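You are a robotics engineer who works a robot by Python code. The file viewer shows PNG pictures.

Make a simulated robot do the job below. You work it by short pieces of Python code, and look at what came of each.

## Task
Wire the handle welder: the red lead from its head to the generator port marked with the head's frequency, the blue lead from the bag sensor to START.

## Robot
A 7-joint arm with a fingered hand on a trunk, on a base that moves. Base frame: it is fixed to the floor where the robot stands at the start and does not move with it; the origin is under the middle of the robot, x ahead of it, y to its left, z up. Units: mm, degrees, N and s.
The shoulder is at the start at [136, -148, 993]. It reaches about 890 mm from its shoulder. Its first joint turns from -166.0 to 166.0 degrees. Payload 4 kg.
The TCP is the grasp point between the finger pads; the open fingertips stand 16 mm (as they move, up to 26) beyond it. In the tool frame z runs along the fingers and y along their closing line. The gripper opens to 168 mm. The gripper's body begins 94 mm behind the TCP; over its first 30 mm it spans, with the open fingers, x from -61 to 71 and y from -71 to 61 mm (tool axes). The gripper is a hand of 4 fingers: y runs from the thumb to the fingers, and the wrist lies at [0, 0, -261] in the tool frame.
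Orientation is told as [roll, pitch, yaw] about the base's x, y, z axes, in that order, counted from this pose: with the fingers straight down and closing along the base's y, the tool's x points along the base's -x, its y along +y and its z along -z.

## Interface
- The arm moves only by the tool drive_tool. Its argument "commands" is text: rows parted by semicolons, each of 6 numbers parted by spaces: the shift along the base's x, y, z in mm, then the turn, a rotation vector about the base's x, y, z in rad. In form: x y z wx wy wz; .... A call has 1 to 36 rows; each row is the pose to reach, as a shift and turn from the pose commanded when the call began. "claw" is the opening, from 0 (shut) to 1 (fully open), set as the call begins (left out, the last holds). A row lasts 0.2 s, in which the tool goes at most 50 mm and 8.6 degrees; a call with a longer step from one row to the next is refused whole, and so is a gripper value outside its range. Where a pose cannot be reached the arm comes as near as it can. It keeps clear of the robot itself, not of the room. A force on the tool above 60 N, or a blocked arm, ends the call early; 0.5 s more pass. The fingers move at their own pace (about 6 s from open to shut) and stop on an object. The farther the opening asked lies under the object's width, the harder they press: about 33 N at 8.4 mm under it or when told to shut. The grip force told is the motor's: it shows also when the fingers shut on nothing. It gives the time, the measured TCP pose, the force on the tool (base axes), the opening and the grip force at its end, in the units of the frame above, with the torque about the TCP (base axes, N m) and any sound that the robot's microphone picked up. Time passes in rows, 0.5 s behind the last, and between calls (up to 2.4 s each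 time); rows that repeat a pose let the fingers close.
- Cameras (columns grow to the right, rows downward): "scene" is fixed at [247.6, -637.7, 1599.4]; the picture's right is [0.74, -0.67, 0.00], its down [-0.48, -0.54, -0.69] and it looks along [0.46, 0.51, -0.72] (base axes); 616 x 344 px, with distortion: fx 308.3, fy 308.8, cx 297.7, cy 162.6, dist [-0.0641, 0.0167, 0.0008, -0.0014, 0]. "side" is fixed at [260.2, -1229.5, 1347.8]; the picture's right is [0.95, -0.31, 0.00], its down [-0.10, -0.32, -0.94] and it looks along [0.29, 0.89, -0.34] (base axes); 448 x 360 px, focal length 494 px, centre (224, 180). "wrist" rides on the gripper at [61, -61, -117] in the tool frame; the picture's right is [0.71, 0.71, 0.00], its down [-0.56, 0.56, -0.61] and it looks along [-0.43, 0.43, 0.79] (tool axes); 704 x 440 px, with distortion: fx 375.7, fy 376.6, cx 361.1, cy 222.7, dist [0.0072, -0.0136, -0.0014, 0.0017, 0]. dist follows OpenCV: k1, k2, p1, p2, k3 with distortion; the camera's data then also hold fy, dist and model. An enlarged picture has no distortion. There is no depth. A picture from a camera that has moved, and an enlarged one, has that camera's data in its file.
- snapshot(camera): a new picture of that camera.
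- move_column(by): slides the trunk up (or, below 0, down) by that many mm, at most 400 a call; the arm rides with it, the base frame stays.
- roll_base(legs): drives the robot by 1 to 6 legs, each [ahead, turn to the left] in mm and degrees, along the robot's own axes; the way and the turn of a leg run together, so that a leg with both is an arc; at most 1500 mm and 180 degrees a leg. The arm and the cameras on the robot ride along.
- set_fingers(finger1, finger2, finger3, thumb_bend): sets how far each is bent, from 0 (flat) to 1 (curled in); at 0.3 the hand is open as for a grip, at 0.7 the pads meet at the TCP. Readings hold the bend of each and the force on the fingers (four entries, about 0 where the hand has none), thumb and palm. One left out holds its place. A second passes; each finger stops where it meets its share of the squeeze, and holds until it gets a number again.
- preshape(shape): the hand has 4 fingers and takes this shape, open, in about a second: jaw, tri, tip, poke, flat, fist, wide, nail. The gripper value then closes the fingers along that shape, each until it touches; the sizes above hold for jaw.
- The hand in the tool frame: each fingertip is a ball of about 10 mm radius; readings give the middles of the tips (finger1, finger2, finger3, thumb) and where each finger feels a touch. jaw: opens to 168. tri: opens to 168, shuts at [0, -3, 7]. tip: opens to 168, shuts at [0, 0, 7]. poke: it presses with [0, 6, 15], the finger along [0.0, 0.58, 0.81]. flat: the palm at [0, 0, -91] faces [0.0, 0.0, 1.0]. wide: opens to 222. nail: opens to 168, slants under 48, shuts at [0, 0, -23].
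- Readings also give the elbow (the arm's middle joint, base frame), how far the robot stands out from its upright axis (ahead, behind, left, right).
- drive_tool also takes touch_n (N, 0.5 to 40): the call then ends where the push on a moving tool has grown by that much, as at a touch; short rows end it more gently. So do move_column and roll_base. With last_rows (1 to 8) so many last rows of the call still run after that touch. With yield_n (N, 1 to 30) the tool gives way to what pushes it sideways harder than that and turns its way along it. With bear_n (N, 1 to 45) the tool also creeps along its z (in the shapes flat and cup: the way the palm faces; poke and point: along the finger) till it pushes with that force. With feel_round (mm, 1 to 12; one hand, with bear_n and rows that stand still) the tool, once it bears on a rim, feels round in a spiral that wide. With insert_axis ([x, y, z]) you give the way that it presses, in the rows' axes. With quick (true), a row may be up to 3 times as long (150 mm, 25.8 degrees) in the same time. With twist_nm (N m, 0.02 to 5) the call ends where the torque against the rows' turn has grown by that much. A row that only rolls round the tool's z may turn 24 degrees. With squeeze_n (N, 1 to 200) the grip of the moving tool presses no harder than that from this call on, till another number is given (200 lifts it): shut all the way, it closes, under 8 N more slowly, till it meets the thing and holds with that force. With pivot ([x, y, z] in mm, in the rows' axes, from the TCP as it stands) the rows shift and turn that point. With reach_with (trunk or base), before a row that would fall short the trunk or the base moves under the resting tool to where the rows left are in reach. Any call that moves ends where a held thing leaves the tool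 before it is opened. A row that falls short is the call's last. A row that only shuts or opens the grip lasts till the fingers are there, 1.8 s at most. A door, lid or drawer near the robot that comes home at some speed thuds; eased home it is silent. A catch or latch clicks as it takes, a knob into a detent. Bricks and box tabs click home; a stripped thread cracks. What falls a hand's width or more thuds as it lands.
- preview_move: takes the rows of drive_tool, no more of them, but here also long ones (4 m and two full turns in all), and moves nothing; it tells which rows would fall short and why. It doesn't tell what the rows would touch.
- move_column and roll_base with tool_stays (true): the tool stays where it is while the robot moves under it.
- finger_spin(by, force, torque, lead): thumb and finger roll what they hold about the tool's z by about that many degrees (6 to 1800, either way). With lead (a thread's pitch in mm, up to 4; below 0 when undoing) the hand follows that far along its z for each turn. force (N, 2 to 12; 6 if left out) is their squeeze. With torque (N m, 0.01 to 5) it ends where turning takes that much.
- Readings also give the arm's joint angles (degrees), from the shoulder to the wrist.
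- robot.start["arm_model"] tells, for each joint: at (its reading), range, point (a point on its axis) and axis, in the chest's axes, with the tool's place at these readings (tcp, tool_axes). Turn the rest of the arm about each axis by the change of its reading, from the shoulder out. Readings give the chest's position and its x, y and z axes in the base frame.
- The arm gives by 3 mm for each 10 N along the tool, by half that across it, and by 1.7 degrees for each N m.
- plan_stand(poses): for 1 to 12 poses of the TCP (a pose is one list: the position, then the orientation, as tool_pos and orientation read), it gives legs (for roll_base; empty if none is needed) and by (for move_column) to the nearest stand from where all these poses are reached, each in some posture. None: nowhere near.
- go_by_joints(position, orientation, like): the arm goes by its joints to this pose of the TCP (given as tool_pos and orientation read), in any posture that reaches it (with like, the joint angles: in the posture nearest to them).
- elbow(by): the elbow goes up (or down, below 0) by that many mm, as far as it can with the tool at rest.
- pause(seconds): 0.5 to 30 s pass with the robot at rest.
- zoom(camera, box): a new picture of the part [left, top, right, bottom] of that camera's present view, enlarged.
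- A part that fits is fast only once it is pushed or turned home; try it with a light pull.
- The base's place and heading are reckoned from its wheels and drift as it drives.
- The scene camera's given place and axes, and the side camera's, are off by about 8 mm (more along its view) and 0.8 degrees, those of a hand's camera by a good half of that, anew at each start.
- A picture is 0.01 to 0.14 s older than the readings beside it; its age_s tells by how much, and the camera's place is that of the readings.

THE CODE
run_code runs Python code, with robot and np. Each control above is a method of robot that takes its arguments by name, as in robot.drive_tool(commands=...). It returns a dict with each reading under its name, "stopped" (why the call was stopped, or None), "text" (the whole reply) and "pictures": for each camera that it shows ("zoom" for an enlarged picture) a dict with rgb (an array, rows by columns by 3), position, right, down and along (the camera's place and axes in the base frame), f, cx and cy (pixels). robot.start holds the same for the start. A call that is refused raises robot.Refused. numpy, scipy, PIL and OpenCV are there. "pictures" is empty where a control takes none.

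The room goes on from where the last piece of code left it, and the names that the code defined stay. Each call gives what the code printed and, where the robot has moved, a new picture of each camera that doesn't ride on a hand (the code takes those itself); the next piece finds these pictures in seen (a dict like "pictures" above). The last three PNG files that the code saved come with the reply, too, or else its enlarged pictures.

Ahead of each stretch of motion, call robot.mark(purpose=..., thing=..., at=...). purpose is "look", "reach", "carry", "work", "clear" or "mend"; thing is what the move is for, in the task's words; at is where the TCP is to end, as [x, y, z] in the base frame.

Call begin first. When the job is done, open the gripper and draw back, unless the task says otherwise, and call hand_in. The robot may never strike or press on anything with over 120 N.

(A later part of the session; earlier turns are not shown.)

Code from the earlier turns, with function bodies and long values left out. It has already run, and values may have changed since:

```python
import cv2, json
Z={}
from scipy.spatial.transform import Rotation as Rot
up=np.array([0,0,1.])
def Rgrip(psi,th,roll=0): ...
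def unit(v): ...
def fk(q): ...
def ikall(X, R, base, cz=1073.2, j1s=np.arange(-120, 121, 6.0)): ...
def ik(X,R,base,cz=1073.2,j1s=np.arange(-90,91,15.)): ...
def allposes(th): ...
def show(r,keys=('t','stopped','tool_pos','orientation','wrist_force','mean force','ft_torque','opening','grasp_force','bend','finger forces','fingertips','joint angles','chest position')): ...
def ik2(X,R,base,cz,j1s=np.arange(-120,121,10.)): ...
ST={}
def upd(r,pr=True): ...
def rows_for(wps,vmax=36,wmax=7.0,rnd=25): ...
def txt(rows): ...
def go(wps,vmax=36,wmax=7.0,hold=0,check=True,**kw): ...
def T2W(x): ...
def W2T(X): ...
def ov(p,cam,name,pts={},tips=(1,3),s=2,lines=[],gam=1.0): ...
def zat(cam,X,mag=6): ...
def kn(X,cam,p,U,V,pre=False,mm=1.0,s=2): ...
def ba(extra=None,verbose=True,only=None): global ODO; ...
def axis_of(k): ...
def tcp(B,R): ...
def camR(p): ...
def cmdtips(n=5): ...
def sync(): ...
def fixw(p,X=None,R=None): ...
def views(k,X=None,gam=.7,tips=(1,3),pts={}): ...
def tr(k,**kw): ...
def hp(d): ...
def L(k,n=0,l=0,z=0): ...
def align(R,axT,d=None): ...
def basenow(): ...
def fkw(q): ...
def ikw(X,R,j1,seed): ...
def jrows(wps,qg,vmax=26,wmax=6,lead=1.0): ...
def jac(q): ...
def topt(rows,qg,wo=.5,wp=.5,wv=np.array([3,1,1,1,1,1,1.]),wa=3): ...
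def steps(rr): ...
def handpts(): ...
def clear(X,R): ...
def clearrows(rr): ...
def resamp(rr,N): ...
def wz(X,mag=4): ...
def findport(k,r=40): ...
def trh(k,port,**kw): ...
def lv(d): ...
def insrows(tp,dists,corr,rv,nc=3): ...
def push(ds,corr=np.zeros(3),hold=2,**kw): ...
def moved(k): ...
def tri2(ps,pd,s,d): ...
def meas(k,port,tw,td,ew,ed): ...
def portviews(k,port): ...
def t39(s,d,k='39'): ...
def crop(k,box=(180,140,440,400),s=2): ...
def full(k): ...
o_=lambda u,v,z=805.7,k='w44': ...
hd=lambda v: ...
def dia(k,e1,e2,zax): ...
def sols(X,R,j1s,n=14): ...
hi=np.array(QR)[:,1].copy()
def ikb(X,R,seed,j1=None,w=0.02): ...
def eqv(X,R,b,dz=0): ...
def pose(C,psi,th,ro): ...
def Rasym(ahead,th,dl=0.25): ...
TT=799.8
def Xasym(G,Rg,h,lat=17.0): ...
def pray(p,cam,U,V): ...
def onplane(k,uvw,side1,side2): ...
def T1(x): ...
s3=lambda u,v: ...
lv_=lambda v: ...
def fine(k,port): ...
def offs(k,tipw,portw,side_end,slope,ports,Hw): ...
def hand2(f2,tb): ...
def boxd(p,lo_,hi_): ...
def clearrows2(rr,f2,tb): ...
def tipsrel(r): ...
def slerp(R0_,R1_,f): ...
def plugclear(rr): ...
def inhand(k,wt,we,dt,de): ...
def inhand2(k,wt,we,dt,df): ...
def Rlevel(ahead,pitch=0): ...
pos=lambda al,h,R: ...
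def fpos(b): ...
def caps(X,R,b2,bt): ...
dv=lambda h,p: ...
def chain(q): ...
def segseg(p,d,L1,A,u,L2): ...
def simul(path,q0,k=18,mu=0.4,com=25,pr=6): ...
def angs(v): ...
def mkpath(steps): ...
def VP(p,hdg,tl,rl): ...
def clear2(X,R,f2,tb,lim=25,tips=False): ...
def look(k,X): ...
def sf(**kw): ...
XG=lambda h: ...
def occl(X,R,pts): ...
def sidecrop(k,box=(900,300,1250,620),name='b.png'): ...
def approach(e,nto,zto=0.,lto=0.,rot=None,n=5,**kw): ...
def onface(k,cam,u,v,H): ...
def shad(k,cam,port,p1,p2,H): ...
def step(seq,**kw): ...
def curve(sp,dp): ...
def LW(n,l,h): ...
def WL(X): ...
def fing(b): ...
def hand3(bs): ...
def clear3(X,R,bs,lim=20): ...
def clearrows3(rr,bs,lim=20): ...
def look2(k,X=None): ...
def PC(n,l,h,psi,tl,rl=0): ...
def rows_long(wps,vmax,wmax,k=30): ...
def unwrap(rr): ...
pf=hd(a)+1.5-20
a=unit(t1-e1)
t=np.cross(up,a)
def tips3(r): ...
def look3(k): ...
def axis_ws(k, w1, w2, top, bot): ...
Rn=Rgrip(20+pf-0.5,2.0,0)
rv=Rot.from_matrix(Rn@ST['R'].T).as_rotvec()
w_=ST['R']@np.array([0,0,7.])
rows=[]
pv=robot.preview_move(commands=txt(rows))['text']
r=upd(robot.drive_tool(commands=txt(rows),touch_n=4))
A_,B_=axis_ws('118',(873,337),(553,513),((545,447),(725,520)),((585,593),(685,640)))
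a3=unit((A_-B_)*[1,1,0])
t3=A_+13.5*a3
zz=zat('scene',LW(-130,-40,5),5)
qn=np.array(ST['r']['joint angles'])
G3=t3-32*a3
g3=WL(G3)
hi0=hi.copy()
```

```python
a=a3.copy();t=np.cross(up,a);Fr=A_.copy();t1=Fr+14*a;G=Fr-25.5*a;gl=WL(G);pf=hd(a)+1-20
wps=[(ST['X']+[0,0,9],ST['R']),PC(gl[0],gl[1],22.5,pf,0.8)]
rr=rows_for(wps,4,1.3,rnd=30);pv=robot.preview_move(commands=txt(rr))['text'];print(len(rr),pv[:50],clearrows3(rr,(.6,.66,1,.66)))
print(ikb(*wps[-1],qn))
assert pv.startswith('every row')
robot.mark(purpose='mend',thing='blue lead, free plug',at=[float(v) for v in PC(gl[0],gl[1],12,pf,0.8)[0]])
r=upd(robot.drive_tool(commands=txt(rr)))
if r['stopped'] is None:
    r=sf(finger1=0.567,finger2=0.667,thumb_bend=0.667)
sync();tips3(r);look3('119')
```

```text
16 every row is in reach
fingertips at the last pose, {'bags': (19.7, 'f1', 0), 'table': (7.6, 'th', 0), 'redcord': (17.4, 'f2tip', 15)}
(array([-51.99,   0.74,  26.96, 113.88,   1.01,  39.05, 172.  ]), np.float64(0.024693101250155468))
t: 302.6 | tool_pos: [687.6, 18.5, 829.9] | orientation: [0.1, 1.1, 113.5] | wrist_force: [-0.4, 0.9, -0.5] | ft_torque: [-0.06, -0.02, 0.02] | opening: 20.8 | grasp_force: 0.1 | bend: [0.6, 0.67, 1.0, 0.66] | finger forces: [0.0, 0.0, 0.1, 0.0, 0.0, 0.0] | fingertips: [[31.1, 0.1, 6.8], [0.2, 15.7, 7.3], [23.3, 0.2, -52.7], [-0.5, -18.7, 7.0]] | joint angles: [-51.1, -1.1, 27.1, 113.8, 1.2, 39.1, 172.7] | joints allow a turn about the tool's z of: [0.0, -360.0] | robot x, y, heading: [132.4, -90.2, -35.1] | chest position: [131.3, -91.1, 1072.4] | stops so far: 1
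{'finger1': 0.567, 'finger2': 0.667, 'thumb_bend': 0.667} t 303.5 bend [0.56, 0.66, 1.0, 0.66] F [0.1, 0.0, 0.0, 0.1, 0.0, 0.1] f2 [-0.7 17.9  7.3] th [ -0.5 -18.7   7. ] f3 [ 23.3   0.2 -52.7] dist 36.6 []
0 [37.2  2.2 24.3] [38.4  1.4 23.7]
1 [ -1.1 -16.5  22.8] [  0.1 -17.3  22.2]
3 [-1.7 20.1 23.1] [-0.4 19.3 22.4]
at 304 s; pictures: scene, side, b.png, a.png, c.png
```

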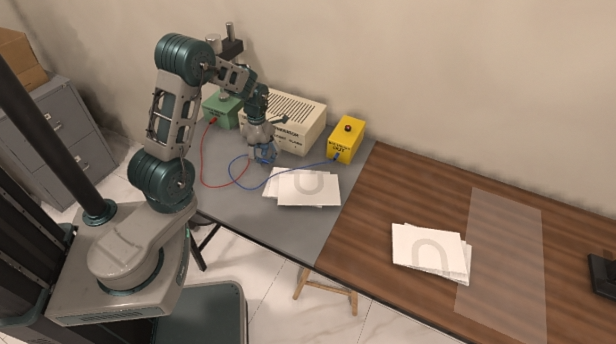

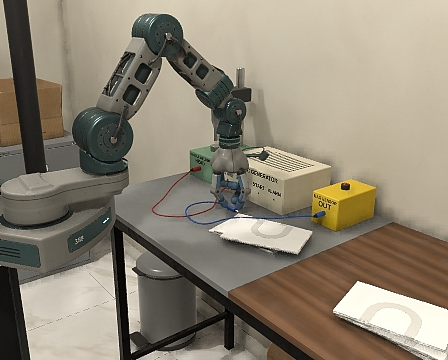

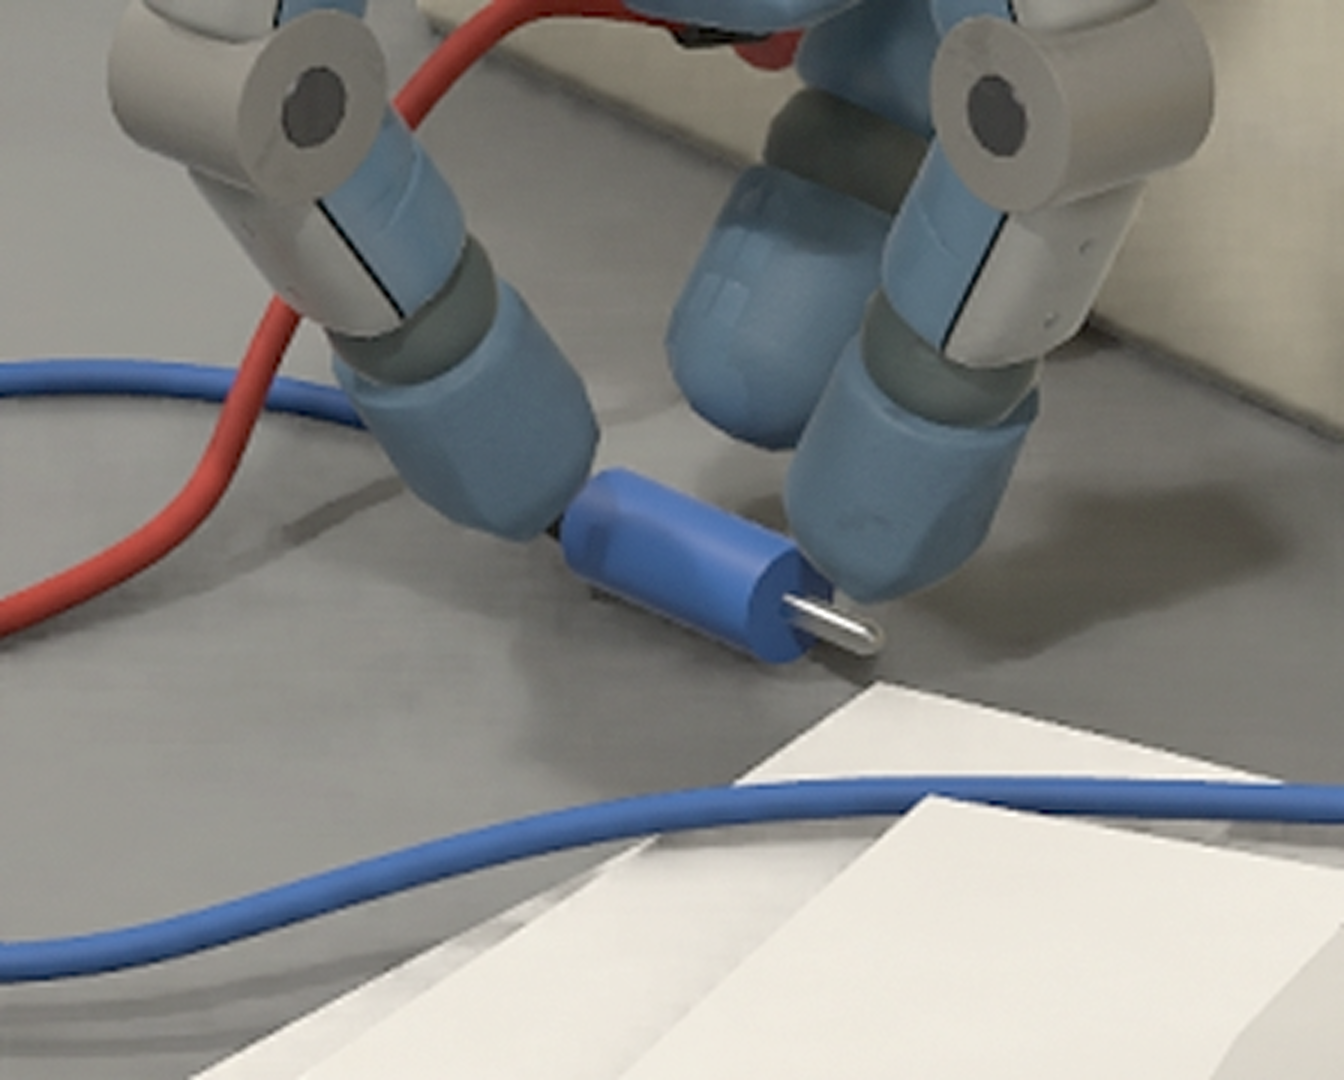

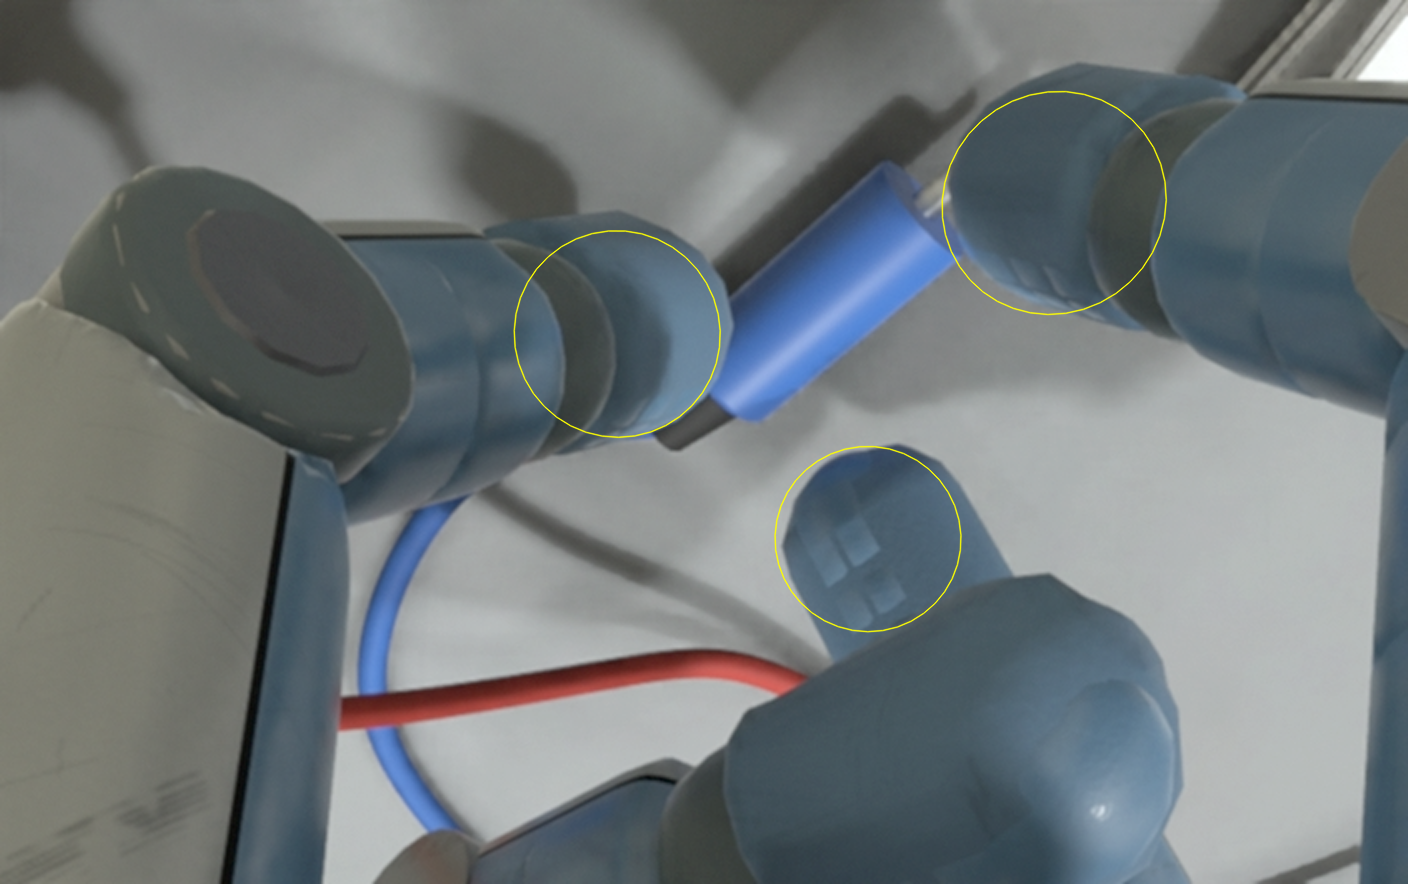

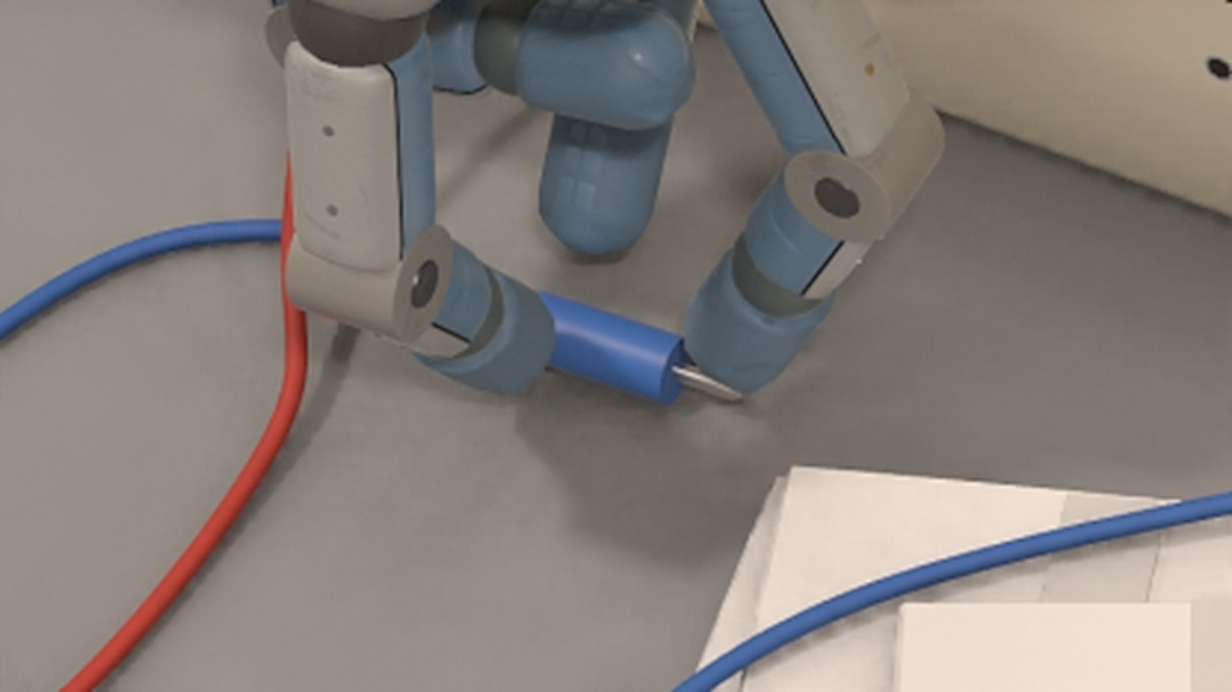

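```python
rel=lambda B:np.round([(B-G)@a,(B-G)@t,B[2]-TT],1)
A_,B_=axis_ws('119',(921,208),(666,437),((620,468),(800,548)),((575,570),(775,662)))
print(rel(o_(921,208,TT+6.1,'w119')),rel(o_(666,437,TT+6.1,'w119')))
def tri(k,w,d,s):
    M=np.zeros((3,3));b=np.zeros(3);rays=[]
    for c,cam,uv in (('w','wrist',w),('d','side',None if d is None else s3(*d)),('s','scene',s)):
        if uv is None: continue
        o,dd=pray(Z[c+k],cam,*uv);Pp=np.eye(3)-np.outer(dd,dd);M+=Pp;b+=Pp@o;rays.append((o,Pp))
    X=np.linalg.solve(M,b);return X,[round(float(np.linalg.norm(Pp@(X-o))),1) for o,Pp in rays]
for nm,w,d,s in (('front',(921,208),(790,606),(678,372)),('ball',(1050,203),(872,505),(734,330))):
    X,res=tri('119',w,d,s);print(nm,rel(X),res,rel(tri('119',w,d,None)[0]))
print(ST['r']['fingertips'])
```

```text
119 [25.5  1.3  6. ] [-13.6   0.    6.9] len 39.2 pitch -1.3 hd -65.7
[25.5  1.4  6.1] [-14.   -0.3   6.1]
front [25.5  1.3  6. ] [0.0, 0.1, 0.1] [25.5  1.3  6. ]
ball [38.2  1.  22. ] [0.3, 0.4, 0.3] [38.2  0.9 21.8]
[[38.0, -0.1, 6.5], [-0.7, 17.9, 7.3], [23.3, 0.2, -52.7], [-0.5, -18.7, 7.0]]
at 304 s; pictures: none, as the robot has not moved
```

```python
rows=[np.r_[u_*(-0.4*a+0.5*t)+dz*up,0,0,0] for u_,dz in ((.5,-1),(1,-2.8),(1,-4.2),(1,-5.1),(1,-5.8),(1,-6.4),(1,-7),(1,-7.5),(1,-8))]
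r=upd(robot.drive_tool(commands=txt(rows)));sync();tips3(r);look3('120')
```

```text
t: 305.8 | tool_pos: [687.1, 18.2, 821.0] | orientation: [0.1, 1.1, 113.5] | wrist_force: [0.6, -0.5, 0.4] | ft_torque: [-0.04, 0.02, 0.01] | opening: 28.2 | grasp_force: 0.1 | bend: [0.56, 0.66, 1.0, 0.66] | finger forces: [0.4, 0.1, 0.1, 0.0, 0.1, 0.0] | fingertips: [[38.0, -0.1, 6.5], [-0.7, 17.9, 7.3], [23.3, 0.2, -52.7], [-0.5, -18.7, 7.0]] | touch: [[37.7, -0.2, 15.8], -, -, -] | joint angles: [-51.1, -1.0, 28.4, 113.8, 1.3, 37.8, 172.7] | joints allow a turn about the tool's z of: [0.0, -360.0] | robot x, y, heading: [132.4, -90.2, -35.1] | chest position: [131.3, -91.3, 1072.4] | stops so far: 1
0 [37.   1.8 15.4] [37.8  1.9 16. ]
1 [ -1.3 -17.   13.9] [ -0.5 -16.9  14.5]
3 [-1.8 19.6 14.2] [-1.  19.7 14.7]
at 307 s; pictures: scene, side, b.png, a.png, c.png
```

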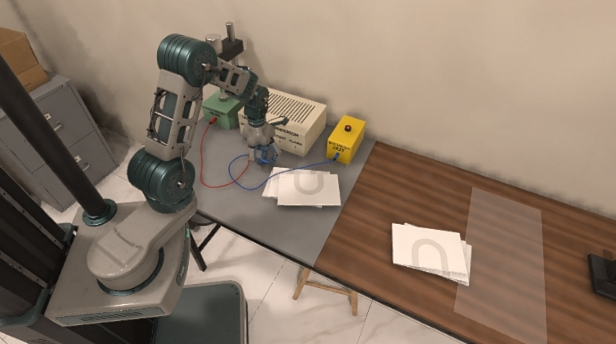

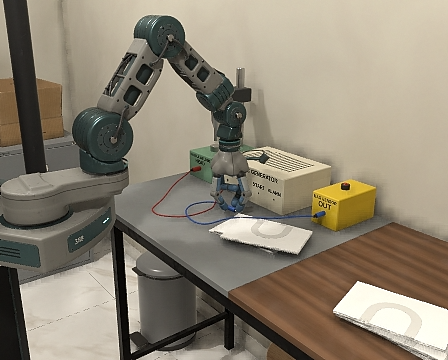

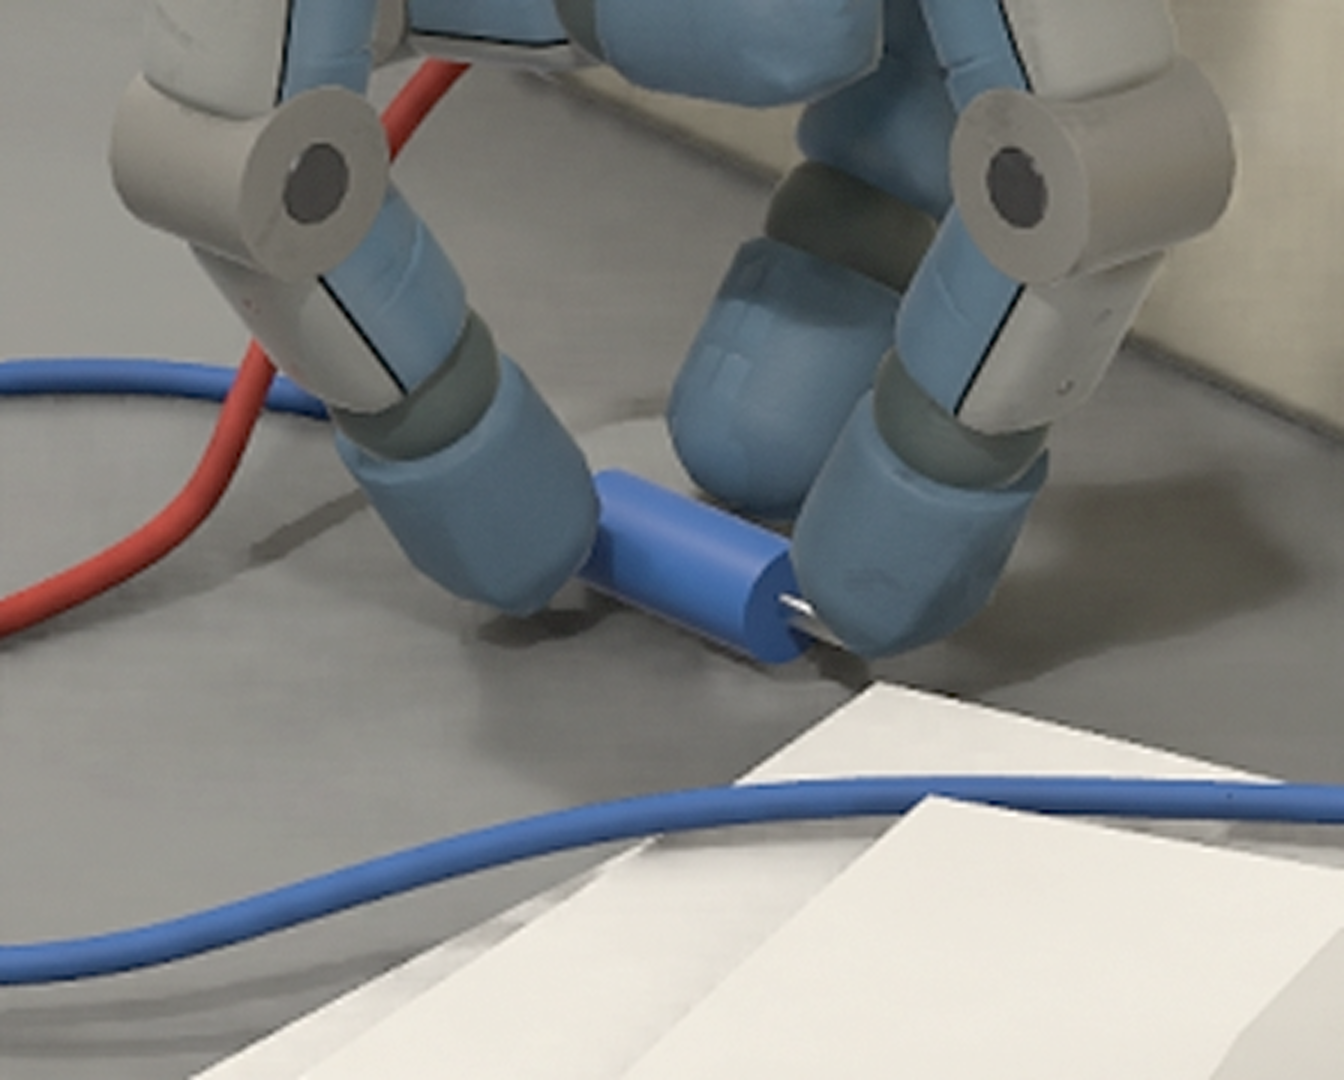

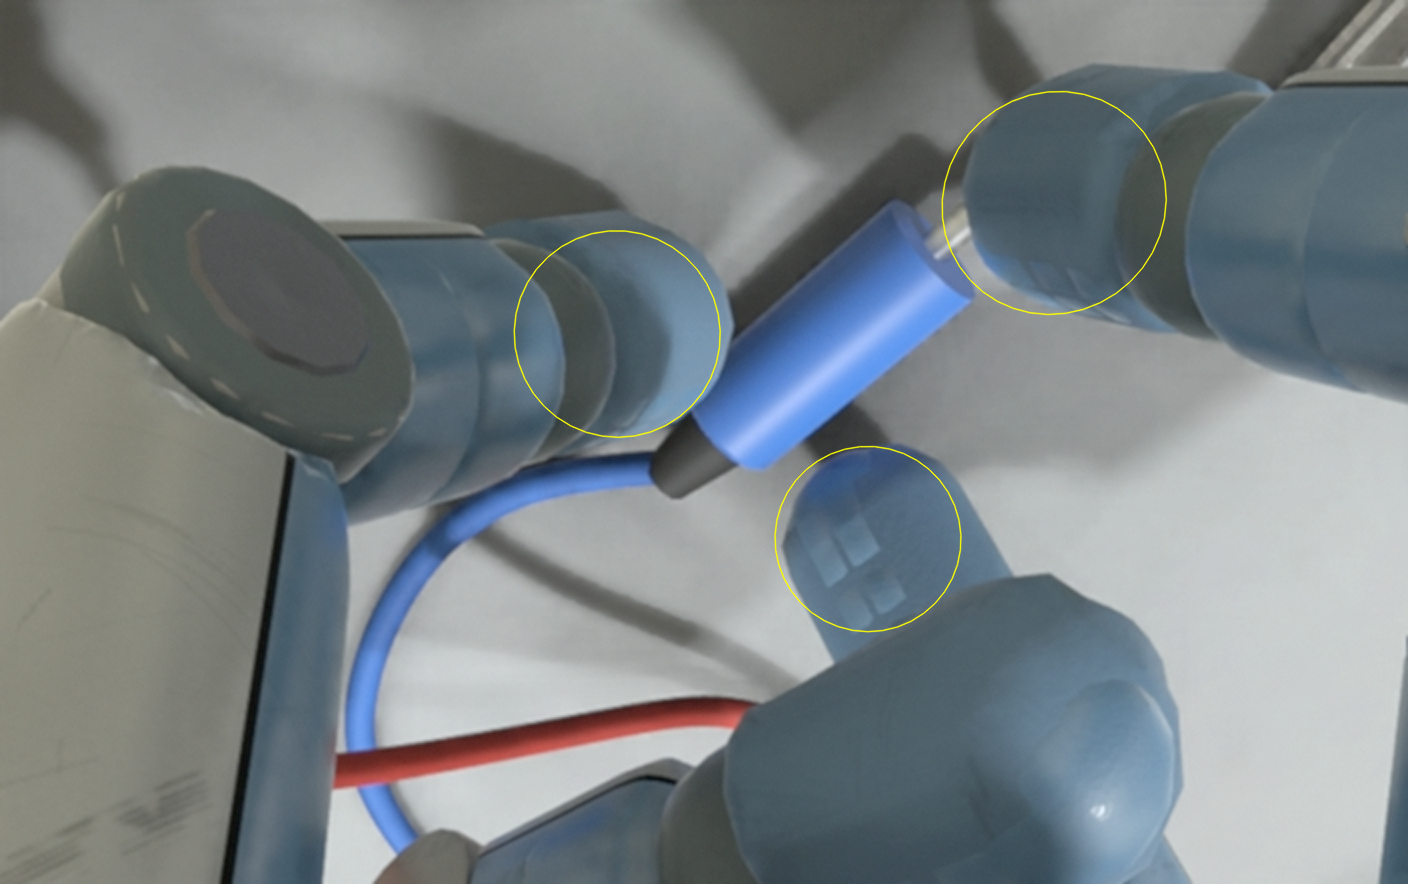

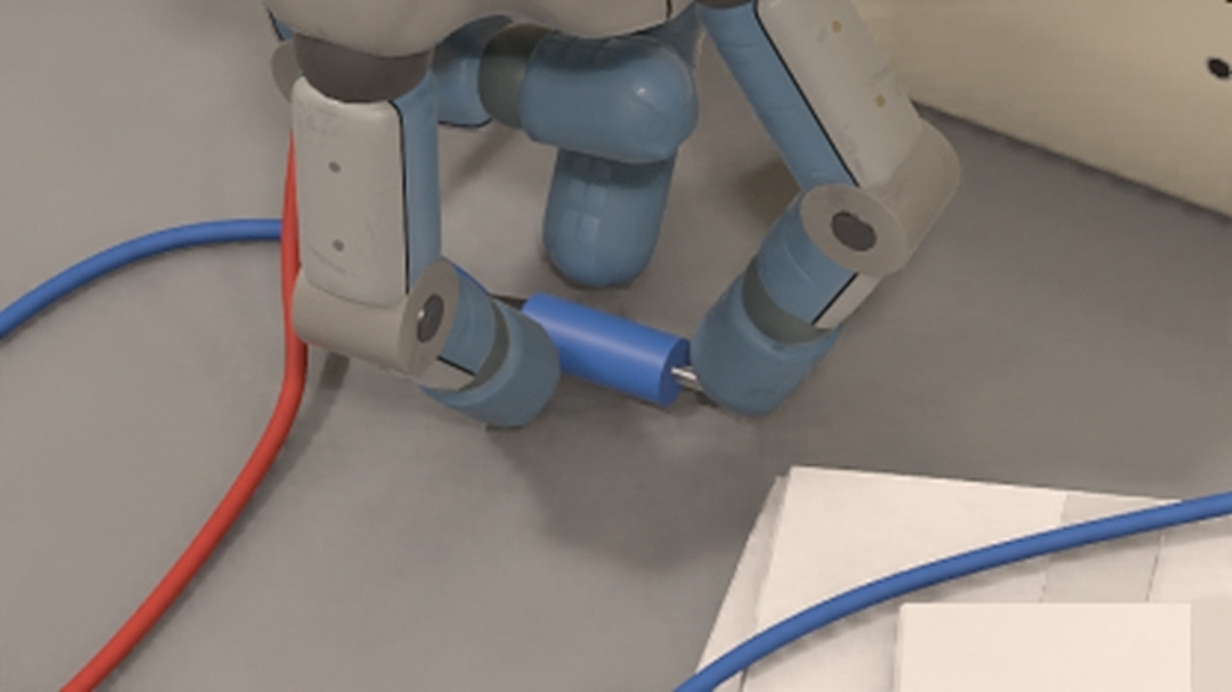

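```python
rows=[np.r_[dz*up,0,0,0] for dz in (-.4,-.8,-1.2,-1.6,-2,-2.3)]
r=upd(robot.drive_tool(commands=txt(rows)));sync();tips3(r);look3('121')
```

```text
t: 308.3 | tool_pos: [687.8, 17.9, 819.0] | orientation: [0.1, 1.1, 113.5] | wrist_force: [0.5, -0.3, 0.2] | ft_torque: [0.0, 0.0, -0.03] | opening: 26.2 | grasp_force: 0.3 | bend: [0.57, 0.66, 1.0, 0.66] | finger forces: [0.2, 0.1, 0.1, 0.0, 0.0, 0.0] | fingertips: [[37.8, 0.7, 7.1], [-0.7, 17.9, 7.3], [23.3, 0.2, -52.7], [-0.5, -18.7, 7.0]] | joint angles: [-51.1, -1.0, 28.8, 113.7, 1.2, 37.5, 172.7] | joints allow a turn about the tool's z of: [0.0, -360.0] | robot x, y, heading: [132.4, -90.2, -35.1] | chest position: [131.3, -91.3, 1072.4] | stops so far: 1
0 [37.4  1.5 12.8] [37.5  1.2 13. ]
1 [ -0.8 -16.4  11.9] [ -0.7 -16.7  12.1]
3 [-1.3 20.1 12.2] [-1.2 19.9 12.3]
at 309 s; pictures: scene, side, b.png, a.png, c.png
```

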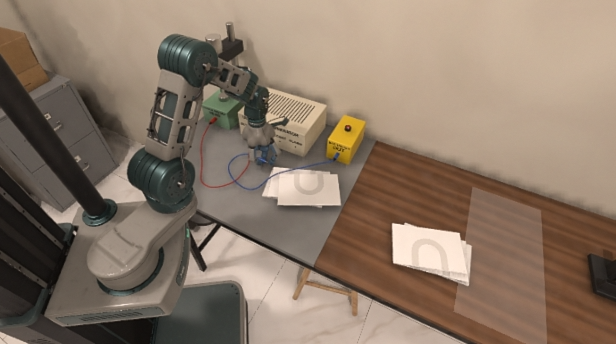

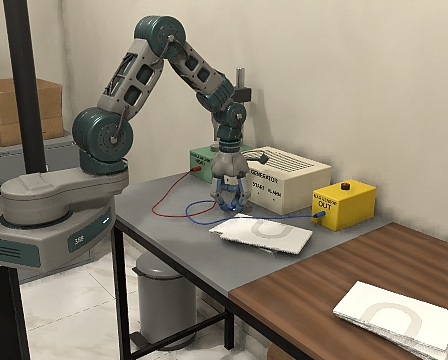

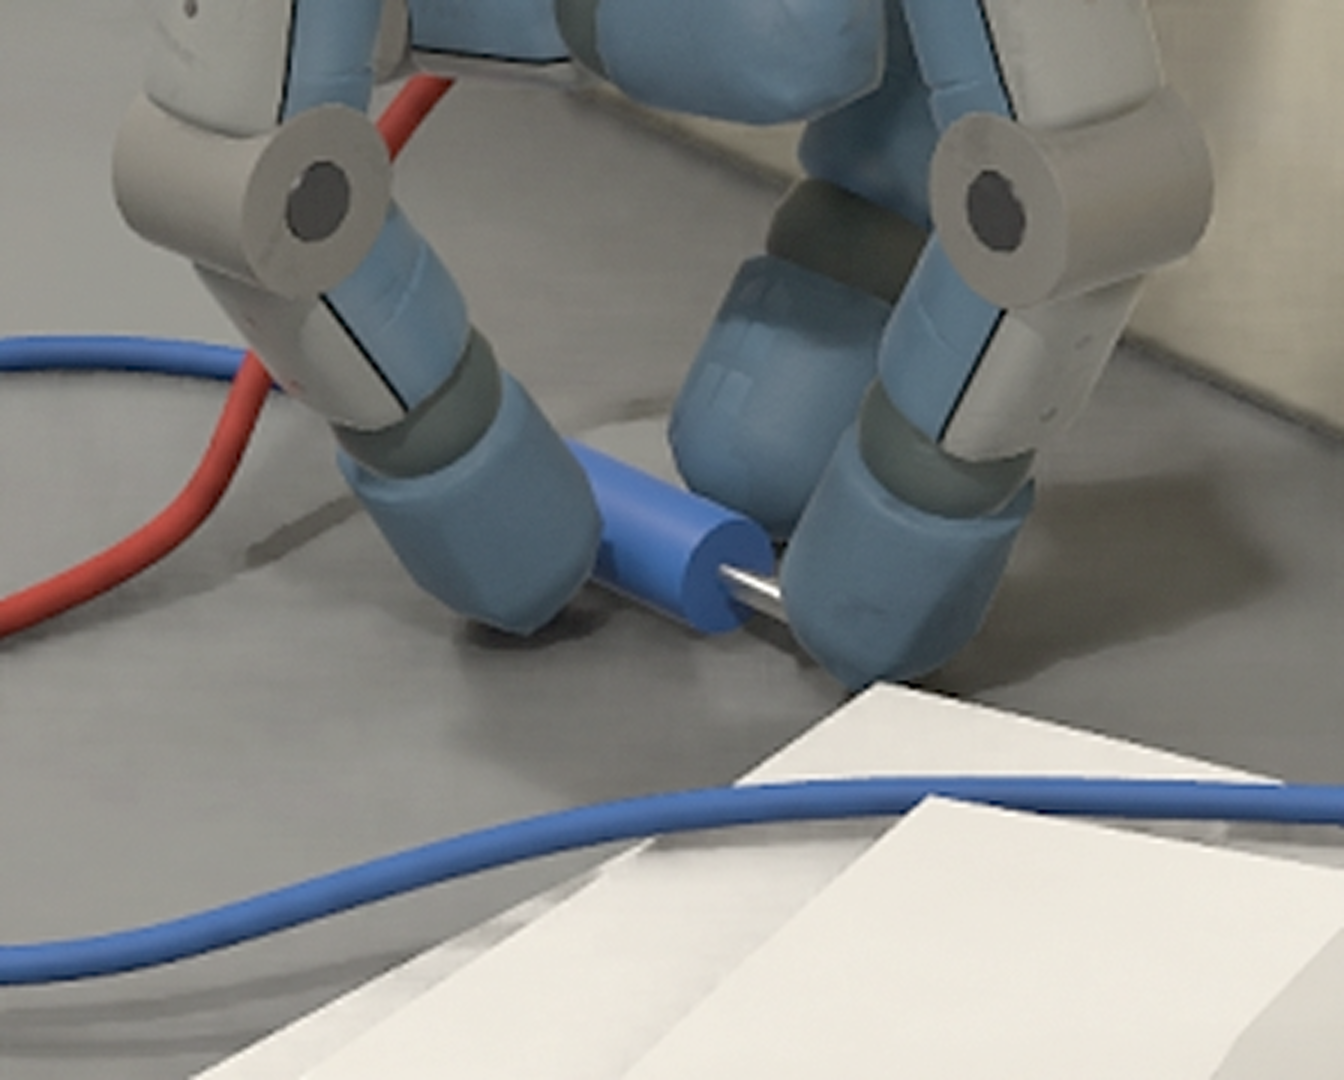

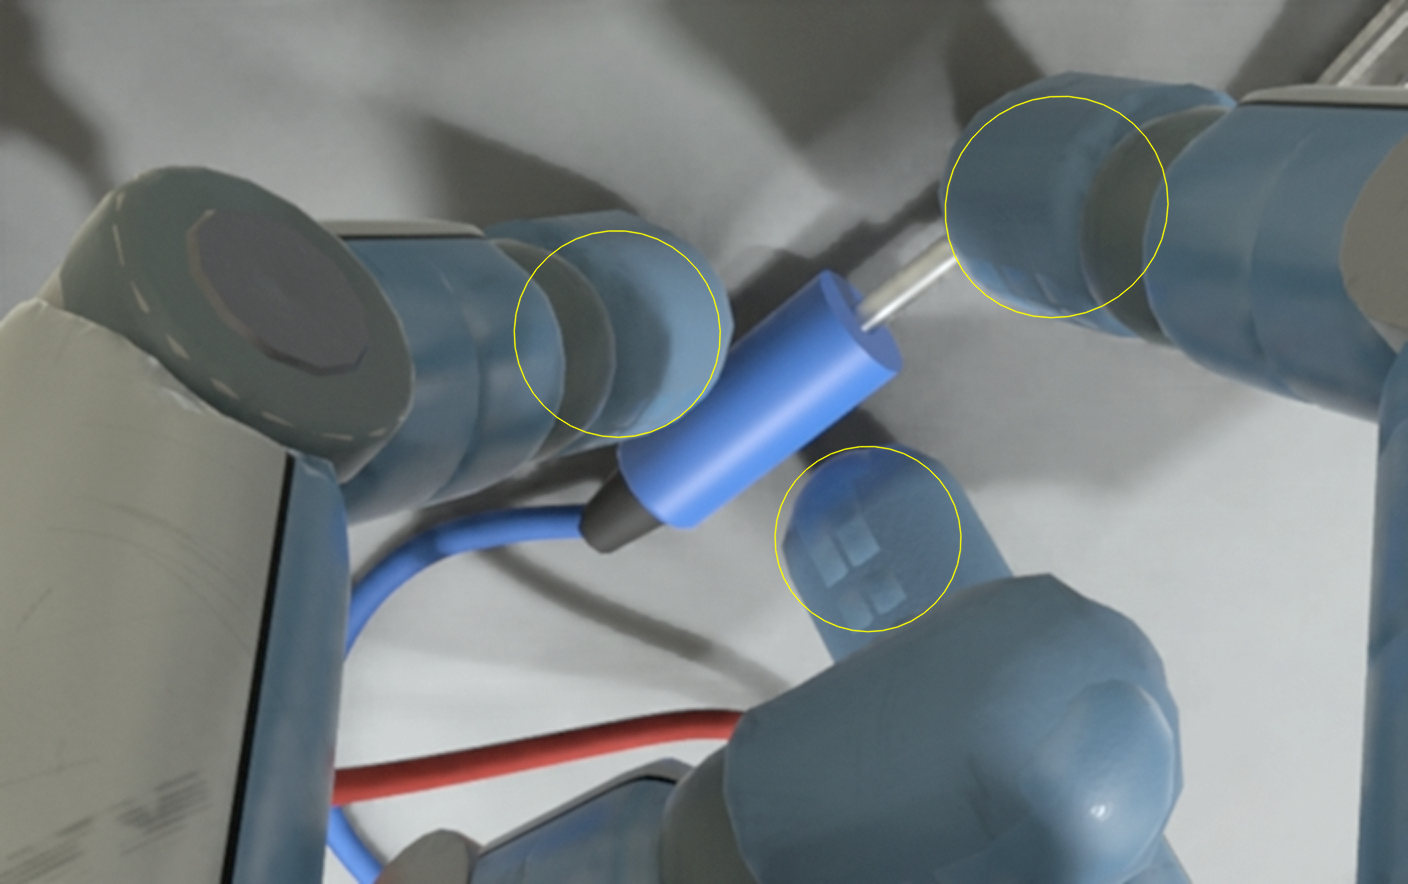

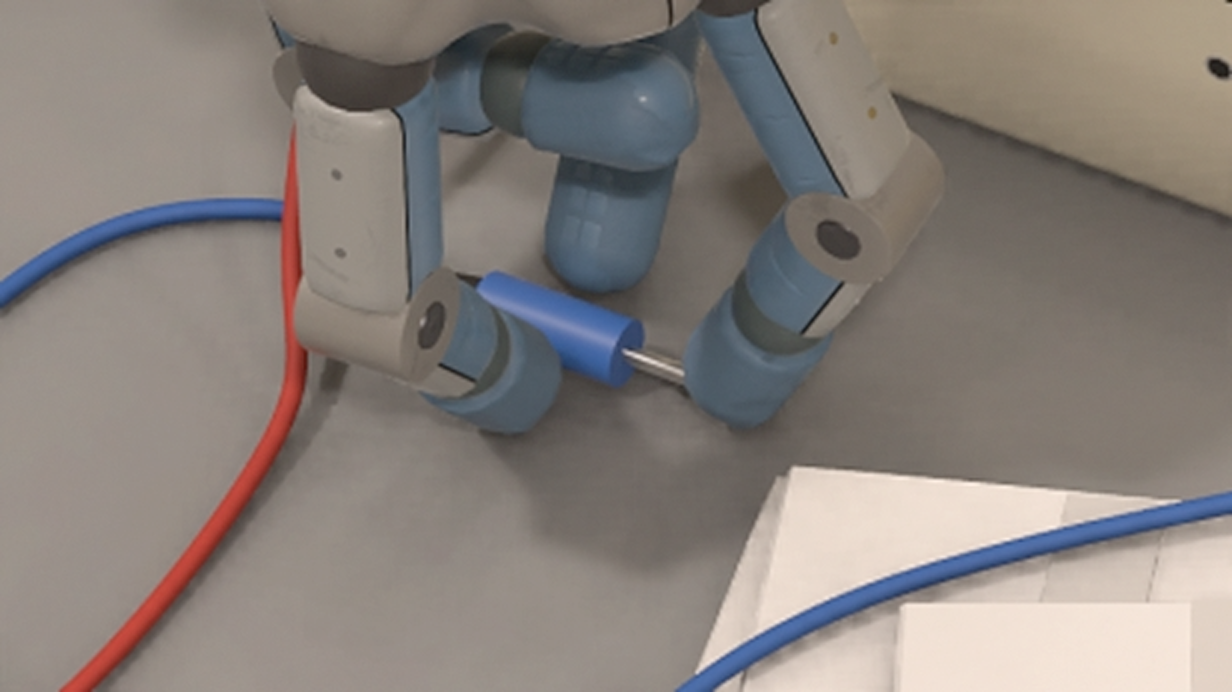

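```python
def sheet(keys,name,cols=3,w=520):
    ims=[]
    for k in keys:
        if k not in Z: continue
        im=(255*(np.asarray(Z[k]['rgb'])/255.)**.75).astype('uint8')[:,:,::-1];im=cv2.resize(im,(w,int(w*im.shape[0]/im.shape[1])),interpolation=cv2.INTER_CUBIC)
        c=np.zeros((int(w*.81),w,3),'uint8');c[:im.shape[0]]=im;cv2.putText(c,k,(5,22),0,.8,(0,255,0),2);ims.append(c)
    while len(ims)%cols: ims.append(np.zeros_like(ims[0]))
    cv2.imwrite(name,np.vstack([np.hstack(ims[i:i+cols]) for i in range(0,len(ims),cols)]))
sheet(['w58','w59','w60','w61','w62','w63','w70','w71','w72'],'a.png')
sheet(['w73','w74','w75','w76','d71','d72','d73','d74','d75'],'b.png')
sheet(['d58','d59','d60','d61','d62','d63','d82','d83','d88'],'c.png')
```

```text
at 309 s; pictures: a.png, b.png, c.png
```

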